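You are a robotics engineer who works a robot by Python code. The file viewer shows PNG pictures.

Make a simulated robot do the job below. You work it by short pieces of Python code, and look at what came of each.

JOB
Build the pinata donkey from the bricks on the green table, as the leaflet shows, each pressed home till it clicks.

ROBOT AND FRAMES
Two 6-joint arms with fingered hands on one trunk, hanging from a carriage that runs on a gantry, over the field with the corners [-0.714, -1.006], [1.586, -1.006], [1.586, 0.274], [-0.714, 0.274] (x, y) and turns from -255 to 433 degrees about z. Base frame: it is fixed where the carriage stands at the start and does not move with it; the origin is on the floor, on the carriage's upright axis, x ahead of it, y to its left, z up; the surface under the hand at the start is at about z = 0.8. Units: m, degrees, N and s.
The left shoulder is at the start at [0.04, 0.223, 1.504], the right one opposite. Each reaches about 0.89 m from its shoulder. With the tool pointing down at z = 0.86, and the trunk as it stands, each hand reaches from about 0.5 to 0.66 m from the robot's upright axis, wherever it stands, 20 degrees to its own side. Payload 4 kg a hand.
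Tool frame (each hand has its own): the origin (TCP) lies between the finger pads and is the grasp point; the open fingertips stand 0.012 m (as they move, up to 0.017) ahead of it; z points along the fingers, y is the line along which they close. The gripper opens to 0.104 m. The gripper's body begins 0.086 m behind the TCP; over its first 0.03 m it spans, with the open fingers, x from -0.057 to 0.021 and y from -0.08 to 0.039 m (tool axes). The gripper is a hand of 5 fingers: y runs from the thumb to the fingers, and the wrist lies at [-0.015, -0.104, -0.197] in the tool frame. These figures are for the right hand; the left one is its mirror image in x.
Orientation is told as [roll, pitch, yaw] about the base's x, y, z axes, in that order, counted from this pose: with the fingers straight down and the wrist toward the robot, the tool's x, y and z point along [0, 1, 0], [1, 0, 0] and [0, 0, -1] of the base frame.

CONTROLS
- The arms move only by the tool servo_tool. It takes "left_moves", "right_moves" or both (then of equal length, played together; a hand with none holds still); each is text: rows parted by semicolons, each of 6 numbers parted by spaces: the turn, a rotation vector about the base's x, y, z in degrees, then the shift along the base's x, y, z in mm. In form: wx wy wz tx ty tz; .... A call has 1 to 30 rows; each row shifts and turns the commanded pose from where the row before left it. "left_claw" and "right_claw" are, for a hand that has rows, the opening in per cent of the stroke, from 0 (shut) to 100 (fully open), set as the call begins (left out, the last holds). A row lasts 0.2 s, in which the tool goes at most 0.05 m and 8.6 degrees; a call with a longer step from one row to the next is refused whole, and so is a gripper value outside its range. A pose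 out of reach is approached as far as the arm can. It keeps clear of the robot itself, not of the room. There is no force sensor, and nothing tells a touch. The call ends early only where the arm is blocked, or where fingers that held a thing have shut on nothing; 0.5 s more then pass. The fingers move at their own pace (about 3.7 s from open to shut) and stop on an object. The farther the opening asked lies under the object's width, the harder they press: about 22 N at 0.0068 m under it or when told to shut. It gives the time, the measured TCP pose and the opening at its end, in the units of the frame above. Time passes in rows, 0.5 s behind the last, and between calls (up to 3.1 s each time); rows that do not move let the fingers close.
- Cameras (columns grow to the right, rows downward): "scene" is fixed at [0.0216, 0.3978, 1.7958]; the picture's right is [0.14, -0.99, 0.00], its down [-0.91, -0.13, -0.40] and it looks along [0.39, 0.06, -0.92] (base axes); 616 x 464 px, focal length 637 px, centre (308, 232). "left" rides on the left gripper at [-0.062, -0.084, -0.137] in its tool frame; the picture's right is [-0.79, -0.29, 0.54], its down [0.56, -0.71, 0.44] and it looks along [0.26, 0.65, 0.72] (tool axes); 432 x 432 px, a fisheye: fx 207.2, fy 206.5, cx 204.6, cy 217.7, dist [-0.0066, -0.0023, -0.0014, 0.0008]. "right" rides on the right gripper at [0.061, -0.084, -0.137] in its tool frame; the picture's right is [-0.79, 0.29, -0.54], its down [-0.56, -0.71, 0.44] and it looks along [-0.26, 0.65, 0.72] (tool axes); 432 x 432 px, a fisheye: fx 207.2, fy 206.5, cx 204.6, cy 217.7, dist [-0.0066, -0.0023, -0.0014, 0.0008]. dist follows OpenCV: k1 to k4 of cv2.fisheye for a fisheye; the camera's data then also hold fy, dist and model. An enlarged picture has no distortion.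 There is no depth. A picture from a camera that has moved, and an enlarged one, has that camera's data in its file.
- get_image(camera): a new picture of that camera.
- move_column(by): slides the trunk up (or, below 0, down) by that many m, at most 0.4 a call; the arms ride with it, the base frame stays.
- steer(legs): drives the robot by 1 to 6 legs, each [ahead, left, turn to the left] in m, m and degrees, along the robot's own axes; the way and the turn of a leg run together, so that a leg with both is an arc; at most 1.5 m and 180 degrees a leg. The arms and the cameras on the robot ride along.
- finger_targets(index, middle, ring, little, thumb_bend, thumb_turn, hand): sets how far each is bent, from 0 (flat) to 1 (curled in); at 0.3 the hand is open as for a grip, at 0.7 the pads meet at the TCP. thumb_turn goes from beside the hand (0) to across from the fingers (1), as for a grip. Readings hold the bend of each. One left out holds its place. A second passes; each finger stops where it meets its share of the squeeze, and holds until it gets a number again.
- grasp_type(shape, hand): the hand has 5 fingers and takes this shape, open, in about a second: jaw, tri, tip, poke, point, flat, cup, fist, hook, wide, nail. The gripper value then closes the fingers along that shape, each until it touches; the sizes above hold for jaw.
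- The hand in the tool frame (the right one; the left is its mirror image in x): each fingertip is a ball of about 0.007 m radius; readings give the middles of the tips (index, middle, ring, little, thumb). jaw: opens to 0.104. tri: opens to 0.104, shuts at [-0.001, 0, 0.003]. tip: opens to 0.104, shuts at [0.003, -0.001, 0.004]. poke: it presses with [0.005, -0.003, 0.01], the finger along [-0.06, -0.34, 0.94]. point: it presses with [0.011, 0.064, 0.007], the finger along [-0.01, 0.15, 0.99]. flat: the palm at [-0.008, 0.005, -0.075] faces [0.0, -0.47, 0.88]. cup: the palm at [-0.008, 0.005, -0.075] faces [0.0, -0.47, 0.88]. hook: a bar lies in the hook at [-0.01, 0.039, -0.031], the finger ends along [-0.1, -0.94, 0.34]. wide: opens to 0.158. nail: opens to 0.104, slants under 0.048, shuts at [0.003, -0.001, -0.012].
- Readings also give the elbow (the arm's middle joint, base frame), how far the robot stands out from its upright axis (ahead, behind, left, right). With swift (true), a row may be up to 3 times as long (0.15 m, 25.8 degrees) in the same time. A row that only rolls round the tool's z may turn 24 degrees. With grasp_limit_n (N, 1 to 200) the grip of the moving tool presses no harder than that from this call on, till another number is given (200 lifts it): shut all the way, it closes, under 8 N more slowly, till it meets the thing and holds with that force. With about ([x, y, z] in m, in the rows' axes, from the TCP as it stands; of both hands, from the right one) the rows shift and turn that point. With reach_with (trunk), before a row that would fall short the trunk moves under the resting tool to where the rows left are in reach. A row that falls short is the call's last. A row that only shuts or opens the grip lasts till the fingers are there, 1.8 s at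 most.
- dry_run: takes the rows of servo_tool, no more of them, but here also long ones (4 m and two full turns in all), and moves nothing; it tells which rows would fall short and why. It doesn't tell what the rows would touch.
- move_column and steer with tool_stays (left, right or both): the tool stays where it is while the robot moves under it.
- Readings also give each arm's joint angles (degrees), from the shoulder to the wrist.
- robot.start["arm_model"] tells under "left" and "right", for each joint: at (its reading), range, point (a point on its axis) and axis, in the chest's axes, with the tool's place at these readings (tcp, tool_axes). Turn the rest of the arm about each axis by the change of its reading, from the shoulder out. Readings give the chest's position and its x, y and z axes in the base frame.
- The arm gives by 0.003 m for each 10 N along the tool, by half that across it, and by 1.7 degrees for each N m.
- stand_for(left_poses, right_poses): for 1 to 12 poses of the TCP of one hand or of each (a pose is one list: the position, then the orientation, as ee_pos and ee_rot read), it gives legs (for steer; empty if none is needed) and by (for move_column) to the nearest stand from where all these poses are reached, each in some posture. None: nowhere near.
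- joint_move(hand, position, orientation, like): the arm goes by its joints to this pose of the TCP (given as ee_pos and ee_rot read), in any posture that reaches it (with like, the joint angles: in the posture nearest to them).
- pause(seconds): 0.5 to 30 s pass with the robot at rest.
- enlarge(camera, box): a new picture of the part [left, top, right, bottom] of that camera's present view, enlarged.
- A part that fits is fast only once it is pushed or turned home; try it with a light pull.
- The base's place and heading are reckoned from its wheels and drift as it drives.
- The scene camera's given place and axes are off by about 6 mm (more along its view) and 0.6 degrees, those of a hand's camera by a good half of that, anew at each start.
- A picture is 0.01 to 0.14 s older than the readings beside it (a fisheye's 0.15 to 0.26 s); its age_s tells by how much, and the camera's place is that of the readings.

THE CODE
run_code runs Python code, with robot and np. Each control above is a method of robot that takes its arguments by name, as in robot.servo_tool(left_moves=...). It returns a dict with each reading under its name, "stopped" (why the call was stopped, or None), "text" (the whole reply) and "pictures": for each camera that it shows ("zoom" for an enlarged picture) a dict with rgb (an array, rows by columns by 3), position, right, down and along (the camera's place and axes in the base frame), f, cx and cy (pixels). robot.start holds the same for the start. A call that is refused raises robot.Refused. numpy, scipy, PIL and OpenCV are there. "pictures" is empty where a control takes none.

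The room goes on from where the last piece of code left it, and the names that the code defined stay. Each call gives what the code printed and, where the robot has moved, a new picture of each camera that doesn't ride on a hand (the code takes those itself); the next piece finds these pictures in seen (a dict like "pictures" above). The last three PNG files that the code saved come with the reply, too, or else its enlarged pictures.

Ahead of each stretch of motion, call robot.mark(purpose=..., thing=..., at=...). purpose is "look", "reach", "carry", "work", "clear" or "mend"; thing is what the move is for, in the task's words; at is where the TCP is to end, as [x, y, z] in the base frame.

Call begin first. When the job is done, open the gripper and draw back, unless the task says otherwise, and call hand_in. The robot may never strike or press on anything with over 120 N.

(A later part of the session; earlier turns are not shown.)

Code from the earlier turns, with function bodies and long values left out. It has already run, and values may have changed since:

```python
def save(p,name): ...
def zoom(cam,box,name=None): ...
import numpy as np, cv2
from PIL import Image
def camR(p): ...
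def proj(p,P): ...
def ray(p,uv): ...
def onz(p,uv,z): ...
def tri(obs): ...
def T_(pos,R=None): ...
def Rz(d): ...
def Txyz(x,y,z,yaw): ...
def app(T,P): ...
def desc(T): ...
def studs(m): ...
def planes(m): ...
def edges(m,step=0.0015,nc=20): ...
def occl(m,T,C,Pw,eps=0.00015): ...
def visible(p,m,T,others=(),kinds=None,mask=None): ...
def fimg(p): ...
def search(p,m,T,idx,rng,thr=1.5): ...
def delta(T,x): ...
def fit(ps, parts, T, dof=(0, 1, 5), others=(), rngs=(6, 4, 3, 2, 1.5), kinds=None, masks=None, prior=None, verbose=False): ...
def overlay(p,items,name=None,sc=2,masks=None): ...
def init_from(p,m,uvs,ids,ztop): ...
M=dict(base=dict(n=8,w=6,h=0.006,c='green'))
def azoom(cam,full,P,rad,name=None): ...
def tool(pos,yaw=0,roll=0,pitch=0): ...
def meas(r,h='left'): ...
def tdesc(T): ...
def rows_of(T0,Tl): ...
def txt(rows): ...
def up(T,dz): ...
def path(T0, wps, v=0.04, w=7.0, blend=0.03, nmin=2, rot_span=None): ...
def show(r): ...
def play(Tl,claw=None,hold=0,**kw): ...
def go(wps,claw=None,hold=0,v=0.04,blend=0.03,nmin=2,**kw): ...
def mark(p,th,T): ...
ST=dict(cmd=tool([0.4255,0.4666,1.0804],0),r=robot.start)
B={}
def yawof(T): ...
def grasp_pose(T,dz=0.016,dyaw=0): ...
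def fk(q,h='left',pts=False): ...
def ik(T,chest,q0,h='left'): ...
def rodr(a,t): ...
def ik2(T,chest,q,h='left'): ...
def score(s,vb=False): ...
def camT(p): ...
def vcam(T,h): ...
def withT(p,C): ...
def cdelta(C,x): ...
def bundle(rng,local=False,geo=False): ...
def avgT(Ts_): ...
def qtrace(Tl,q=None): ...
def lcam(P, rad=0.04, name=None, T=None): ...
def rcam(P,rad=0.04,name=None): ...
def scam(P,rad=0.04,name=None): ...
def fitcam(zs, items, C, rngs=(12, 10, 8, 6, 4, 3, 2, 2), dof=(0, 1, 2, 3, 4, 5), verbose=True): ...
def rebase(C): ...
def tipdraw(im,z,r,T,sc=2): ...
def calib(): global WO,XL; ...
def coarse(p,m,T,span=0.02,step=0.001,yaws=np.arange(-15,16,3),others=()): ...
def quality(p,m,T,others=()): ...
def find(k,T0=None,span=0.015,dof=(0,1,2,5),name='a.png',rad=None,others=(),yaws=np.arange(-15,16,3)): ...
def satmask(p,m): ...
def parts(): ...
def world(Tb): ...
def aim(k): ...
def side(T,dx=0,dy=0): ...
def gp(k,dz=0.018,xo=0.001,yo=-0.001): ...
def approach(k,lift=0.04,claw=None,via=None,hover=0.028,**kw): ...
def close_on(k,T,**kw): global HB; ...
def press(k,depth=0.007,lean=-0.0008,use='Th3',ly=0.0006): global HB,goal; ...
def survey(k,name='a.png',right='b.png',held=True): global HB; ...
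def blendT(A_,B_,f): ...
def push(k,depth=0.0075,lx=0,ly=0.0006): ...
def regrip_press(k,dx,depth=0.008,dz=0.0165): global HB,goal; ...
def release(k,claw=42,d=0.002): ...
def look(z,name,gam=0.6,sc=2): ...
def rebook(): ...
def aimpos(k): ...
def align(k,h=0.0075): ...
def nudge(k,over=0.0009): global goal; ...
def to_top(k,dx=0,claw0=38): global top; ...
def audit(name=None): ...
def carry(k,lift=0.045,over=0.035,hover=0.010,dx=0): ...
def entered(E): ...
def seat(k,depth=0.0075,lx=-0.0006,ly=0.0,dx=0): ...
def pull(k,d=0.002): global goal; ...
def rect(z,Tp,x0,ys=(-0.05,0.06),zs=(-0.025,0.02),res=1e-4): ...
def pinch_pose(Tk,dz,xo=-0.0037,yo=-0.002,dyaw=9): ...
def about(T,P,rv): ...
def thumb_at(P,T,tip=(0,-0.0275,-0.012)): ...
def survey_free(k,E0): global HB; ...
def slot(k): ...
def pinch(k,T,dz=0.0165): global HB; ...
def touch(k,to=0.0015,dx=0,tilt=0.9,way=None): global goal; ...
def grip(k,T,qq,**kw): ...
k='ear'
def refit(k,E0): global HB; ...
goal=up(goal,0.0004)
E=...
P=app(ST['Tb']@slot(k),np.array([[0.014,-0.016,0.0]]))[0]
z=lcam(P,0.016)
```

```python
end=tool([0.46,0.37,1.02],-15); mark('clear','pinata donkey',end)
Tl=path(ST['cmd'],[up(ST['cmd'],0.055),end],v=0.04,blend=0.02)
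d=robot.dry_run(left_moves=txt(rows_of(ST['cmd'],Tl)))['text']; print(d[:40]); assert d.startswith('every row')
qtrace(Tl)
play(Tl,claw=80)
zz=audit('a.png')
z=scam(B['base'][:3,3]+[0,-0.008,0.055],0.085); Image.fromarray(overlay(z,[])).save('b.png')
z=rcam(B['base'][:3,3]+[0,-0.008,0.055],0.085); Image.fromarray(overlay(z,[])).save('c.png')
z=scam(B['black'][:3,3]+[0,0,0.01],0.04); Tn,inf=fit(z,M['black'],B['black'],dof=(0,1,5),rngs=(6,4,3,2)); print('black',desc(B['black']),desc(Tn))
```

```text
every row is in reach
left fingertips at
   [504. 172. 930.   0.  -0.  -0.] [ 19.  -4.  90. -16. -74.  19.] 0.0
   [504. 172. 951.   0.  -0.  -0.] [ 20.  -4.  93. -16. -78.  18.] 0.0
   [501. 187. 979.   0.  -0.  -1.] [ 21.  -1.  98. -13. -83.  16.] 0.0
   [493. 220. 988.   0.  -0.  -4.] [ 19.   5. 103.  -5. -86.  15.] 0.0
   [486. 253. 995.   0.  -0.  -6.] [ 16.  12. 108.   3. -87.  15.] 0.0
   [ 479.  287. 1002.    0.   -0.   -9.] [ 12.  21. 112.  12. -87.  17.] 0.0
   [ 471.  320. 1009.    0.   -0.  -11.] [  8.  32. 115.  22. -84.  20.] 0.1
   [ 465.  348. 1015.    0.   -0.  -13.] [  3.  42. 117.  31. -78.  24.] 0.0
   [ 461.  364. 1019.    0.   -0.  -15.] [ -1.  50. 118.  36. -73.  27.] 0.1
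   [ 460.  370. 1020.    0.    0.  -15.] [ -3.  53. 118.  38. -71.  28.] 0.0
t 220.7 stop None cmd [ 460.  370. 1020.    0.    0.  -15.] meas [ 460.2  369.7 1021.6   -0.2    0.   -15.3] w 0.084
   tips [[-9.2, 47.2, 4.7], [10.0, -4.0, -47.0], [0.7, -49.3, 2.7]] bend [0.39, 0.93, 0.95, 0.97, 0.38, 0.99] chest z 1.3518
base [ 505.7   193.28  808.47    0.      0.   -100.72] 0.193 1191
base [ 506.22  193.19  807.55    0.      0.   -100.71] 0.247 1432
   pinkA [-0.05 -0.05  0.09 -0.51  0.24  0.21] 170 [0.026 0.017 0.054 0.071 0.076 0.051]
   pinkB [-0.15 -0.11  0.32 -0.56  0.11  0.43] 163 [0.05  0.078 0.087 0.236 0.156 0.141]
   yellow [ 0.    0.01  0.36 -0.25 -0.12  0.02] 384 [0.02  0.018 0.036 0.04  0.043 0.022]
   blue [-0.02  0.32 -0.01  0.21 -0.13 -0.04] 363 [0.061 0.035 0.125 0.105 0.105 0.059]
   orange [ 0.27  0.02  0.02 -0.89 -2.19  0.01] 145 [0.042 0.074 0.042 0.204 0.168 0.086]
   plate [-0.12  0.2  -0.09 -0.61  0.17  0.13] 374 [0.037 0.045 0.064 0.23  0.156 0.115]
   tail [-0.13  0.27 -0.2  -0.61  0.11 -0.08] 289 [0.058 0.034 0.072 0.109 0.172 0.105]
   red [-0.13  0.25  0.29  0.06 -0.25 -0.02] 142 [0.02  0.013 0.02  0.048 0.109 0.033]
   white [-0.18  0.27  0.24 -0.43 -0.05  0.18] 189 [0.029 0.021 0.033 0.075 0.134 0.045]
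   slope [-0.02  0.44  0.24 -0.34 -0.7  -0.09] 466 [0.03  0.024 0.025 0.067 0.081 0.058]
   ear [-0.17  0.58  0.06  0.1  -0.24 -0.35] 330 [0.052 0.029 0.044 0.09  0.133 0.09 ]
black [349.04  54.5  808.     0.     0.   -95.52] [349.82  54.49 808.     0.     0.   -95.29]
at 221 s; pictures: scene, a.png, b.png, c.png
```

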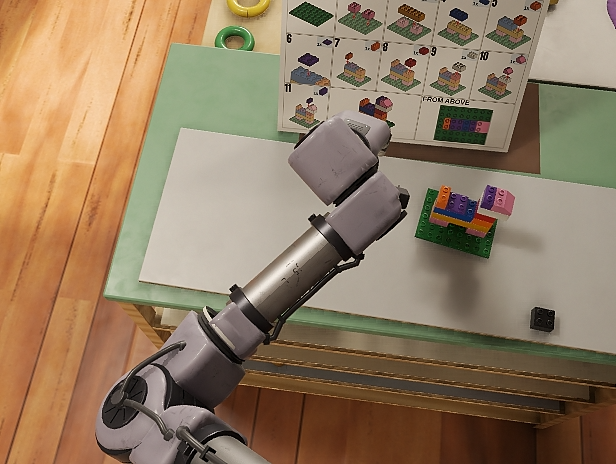

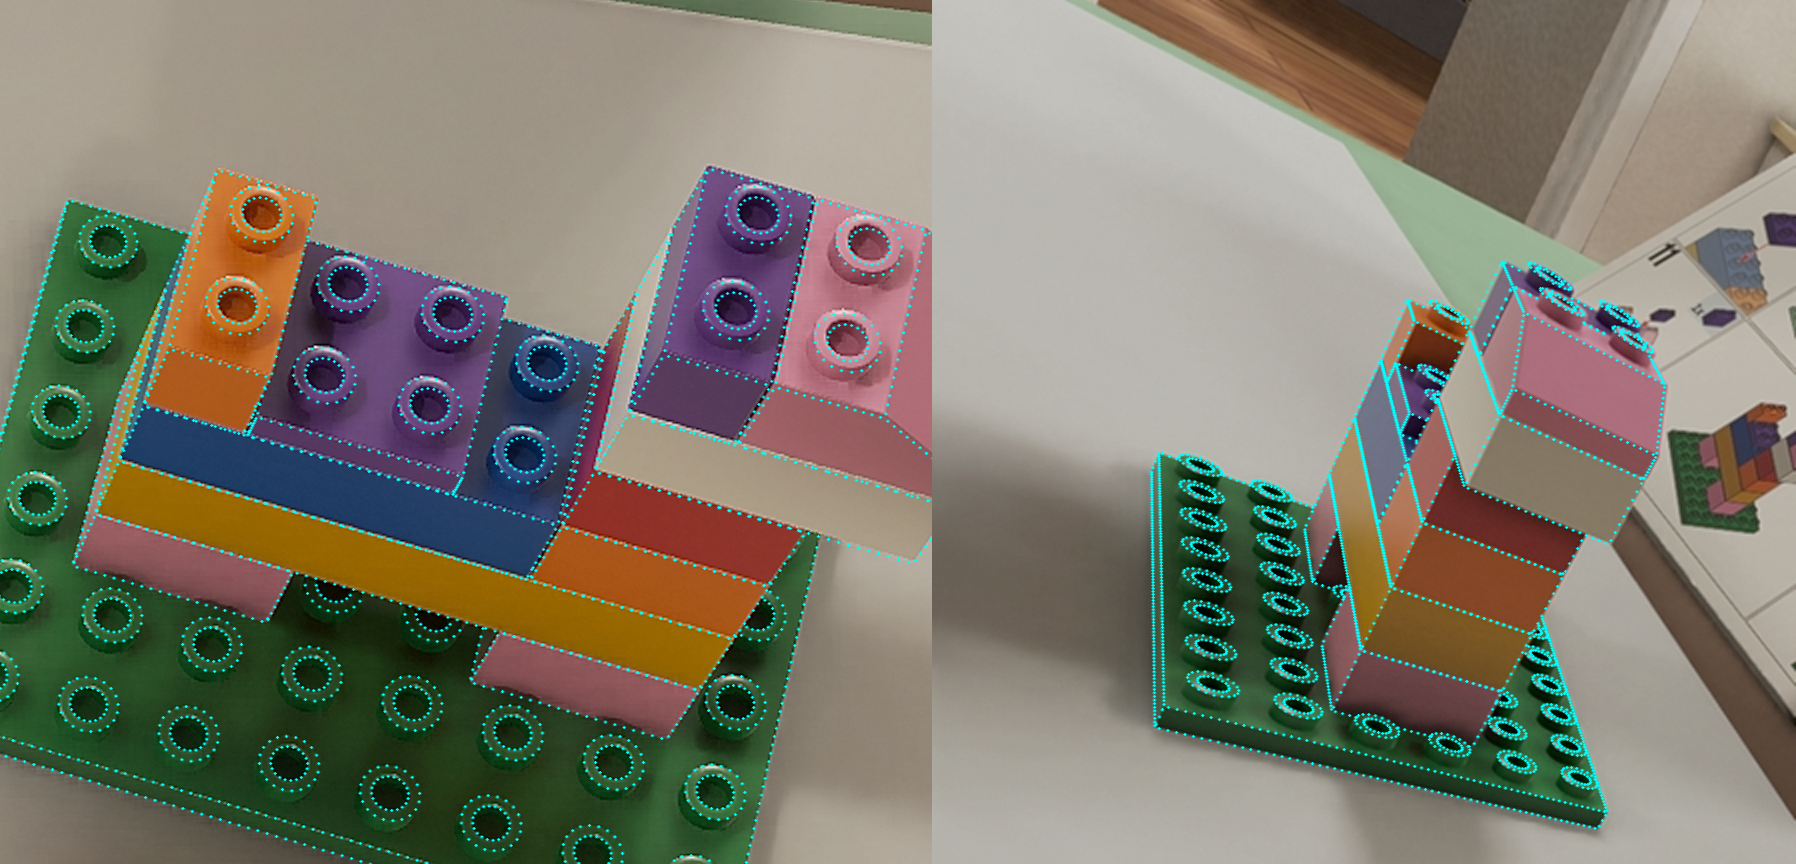

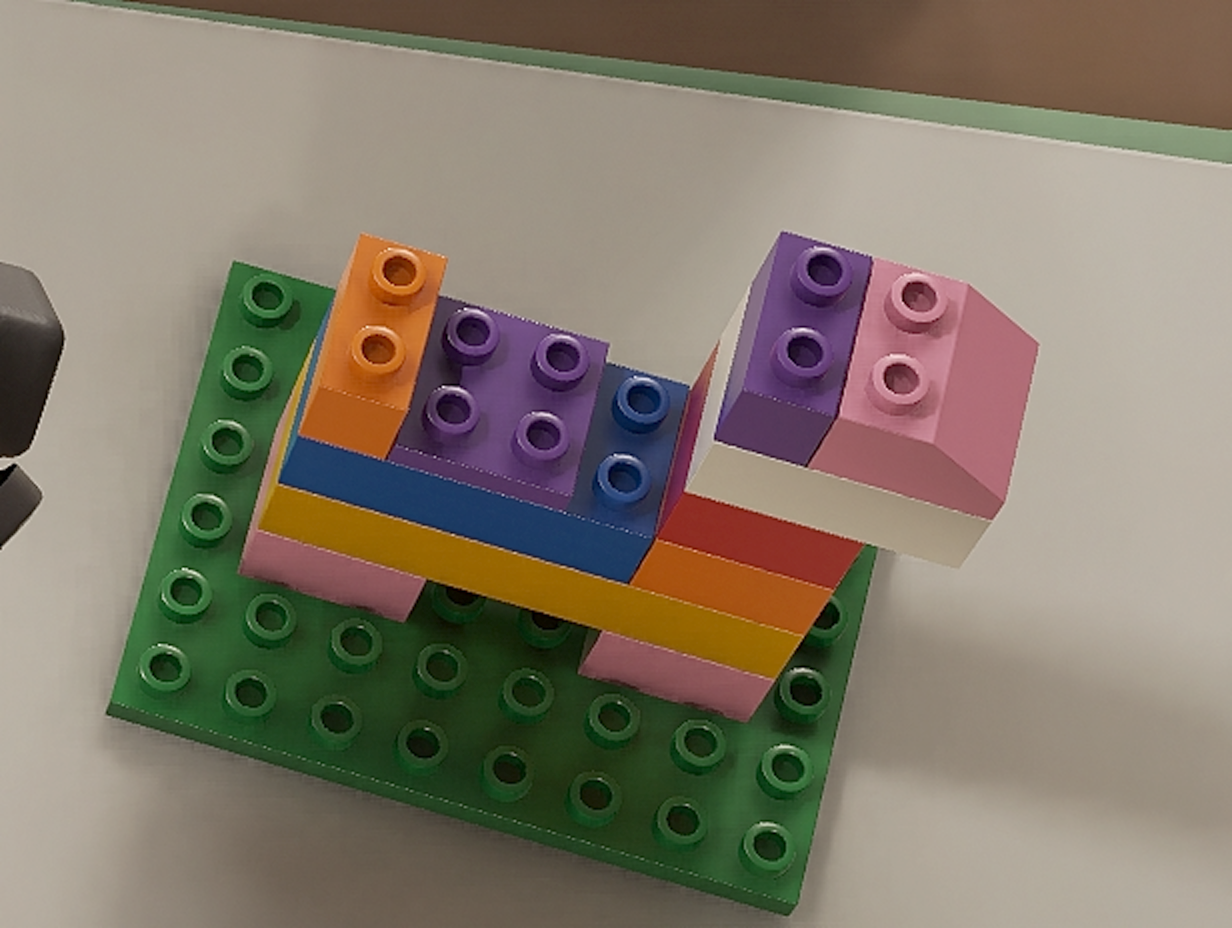

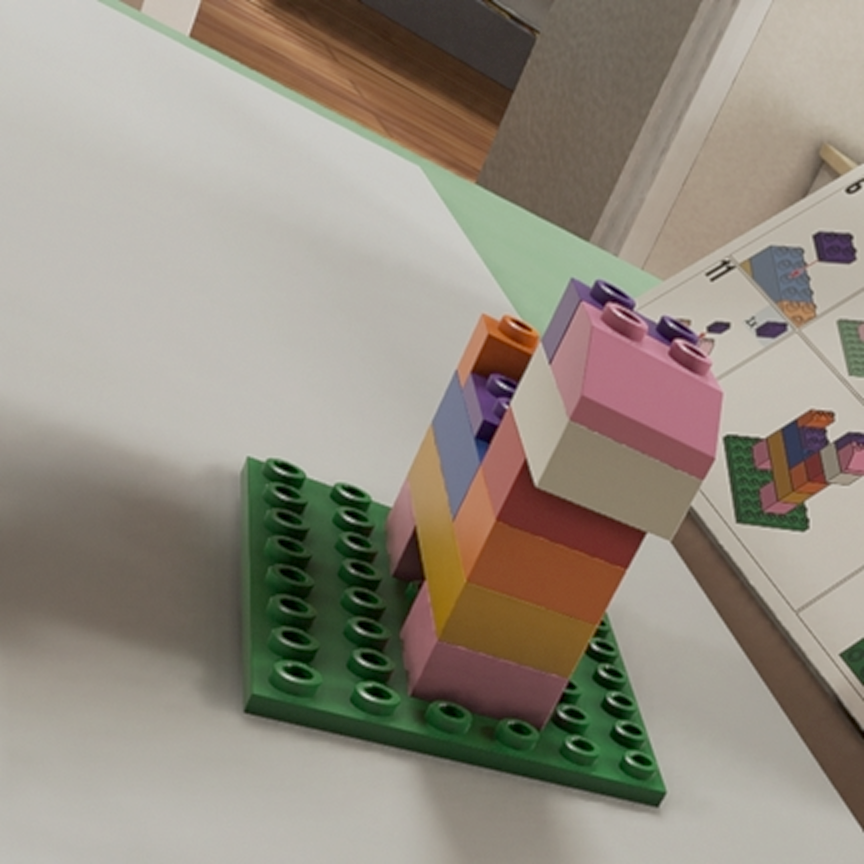

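Request:
hand_in()

```text
Handed in.
```

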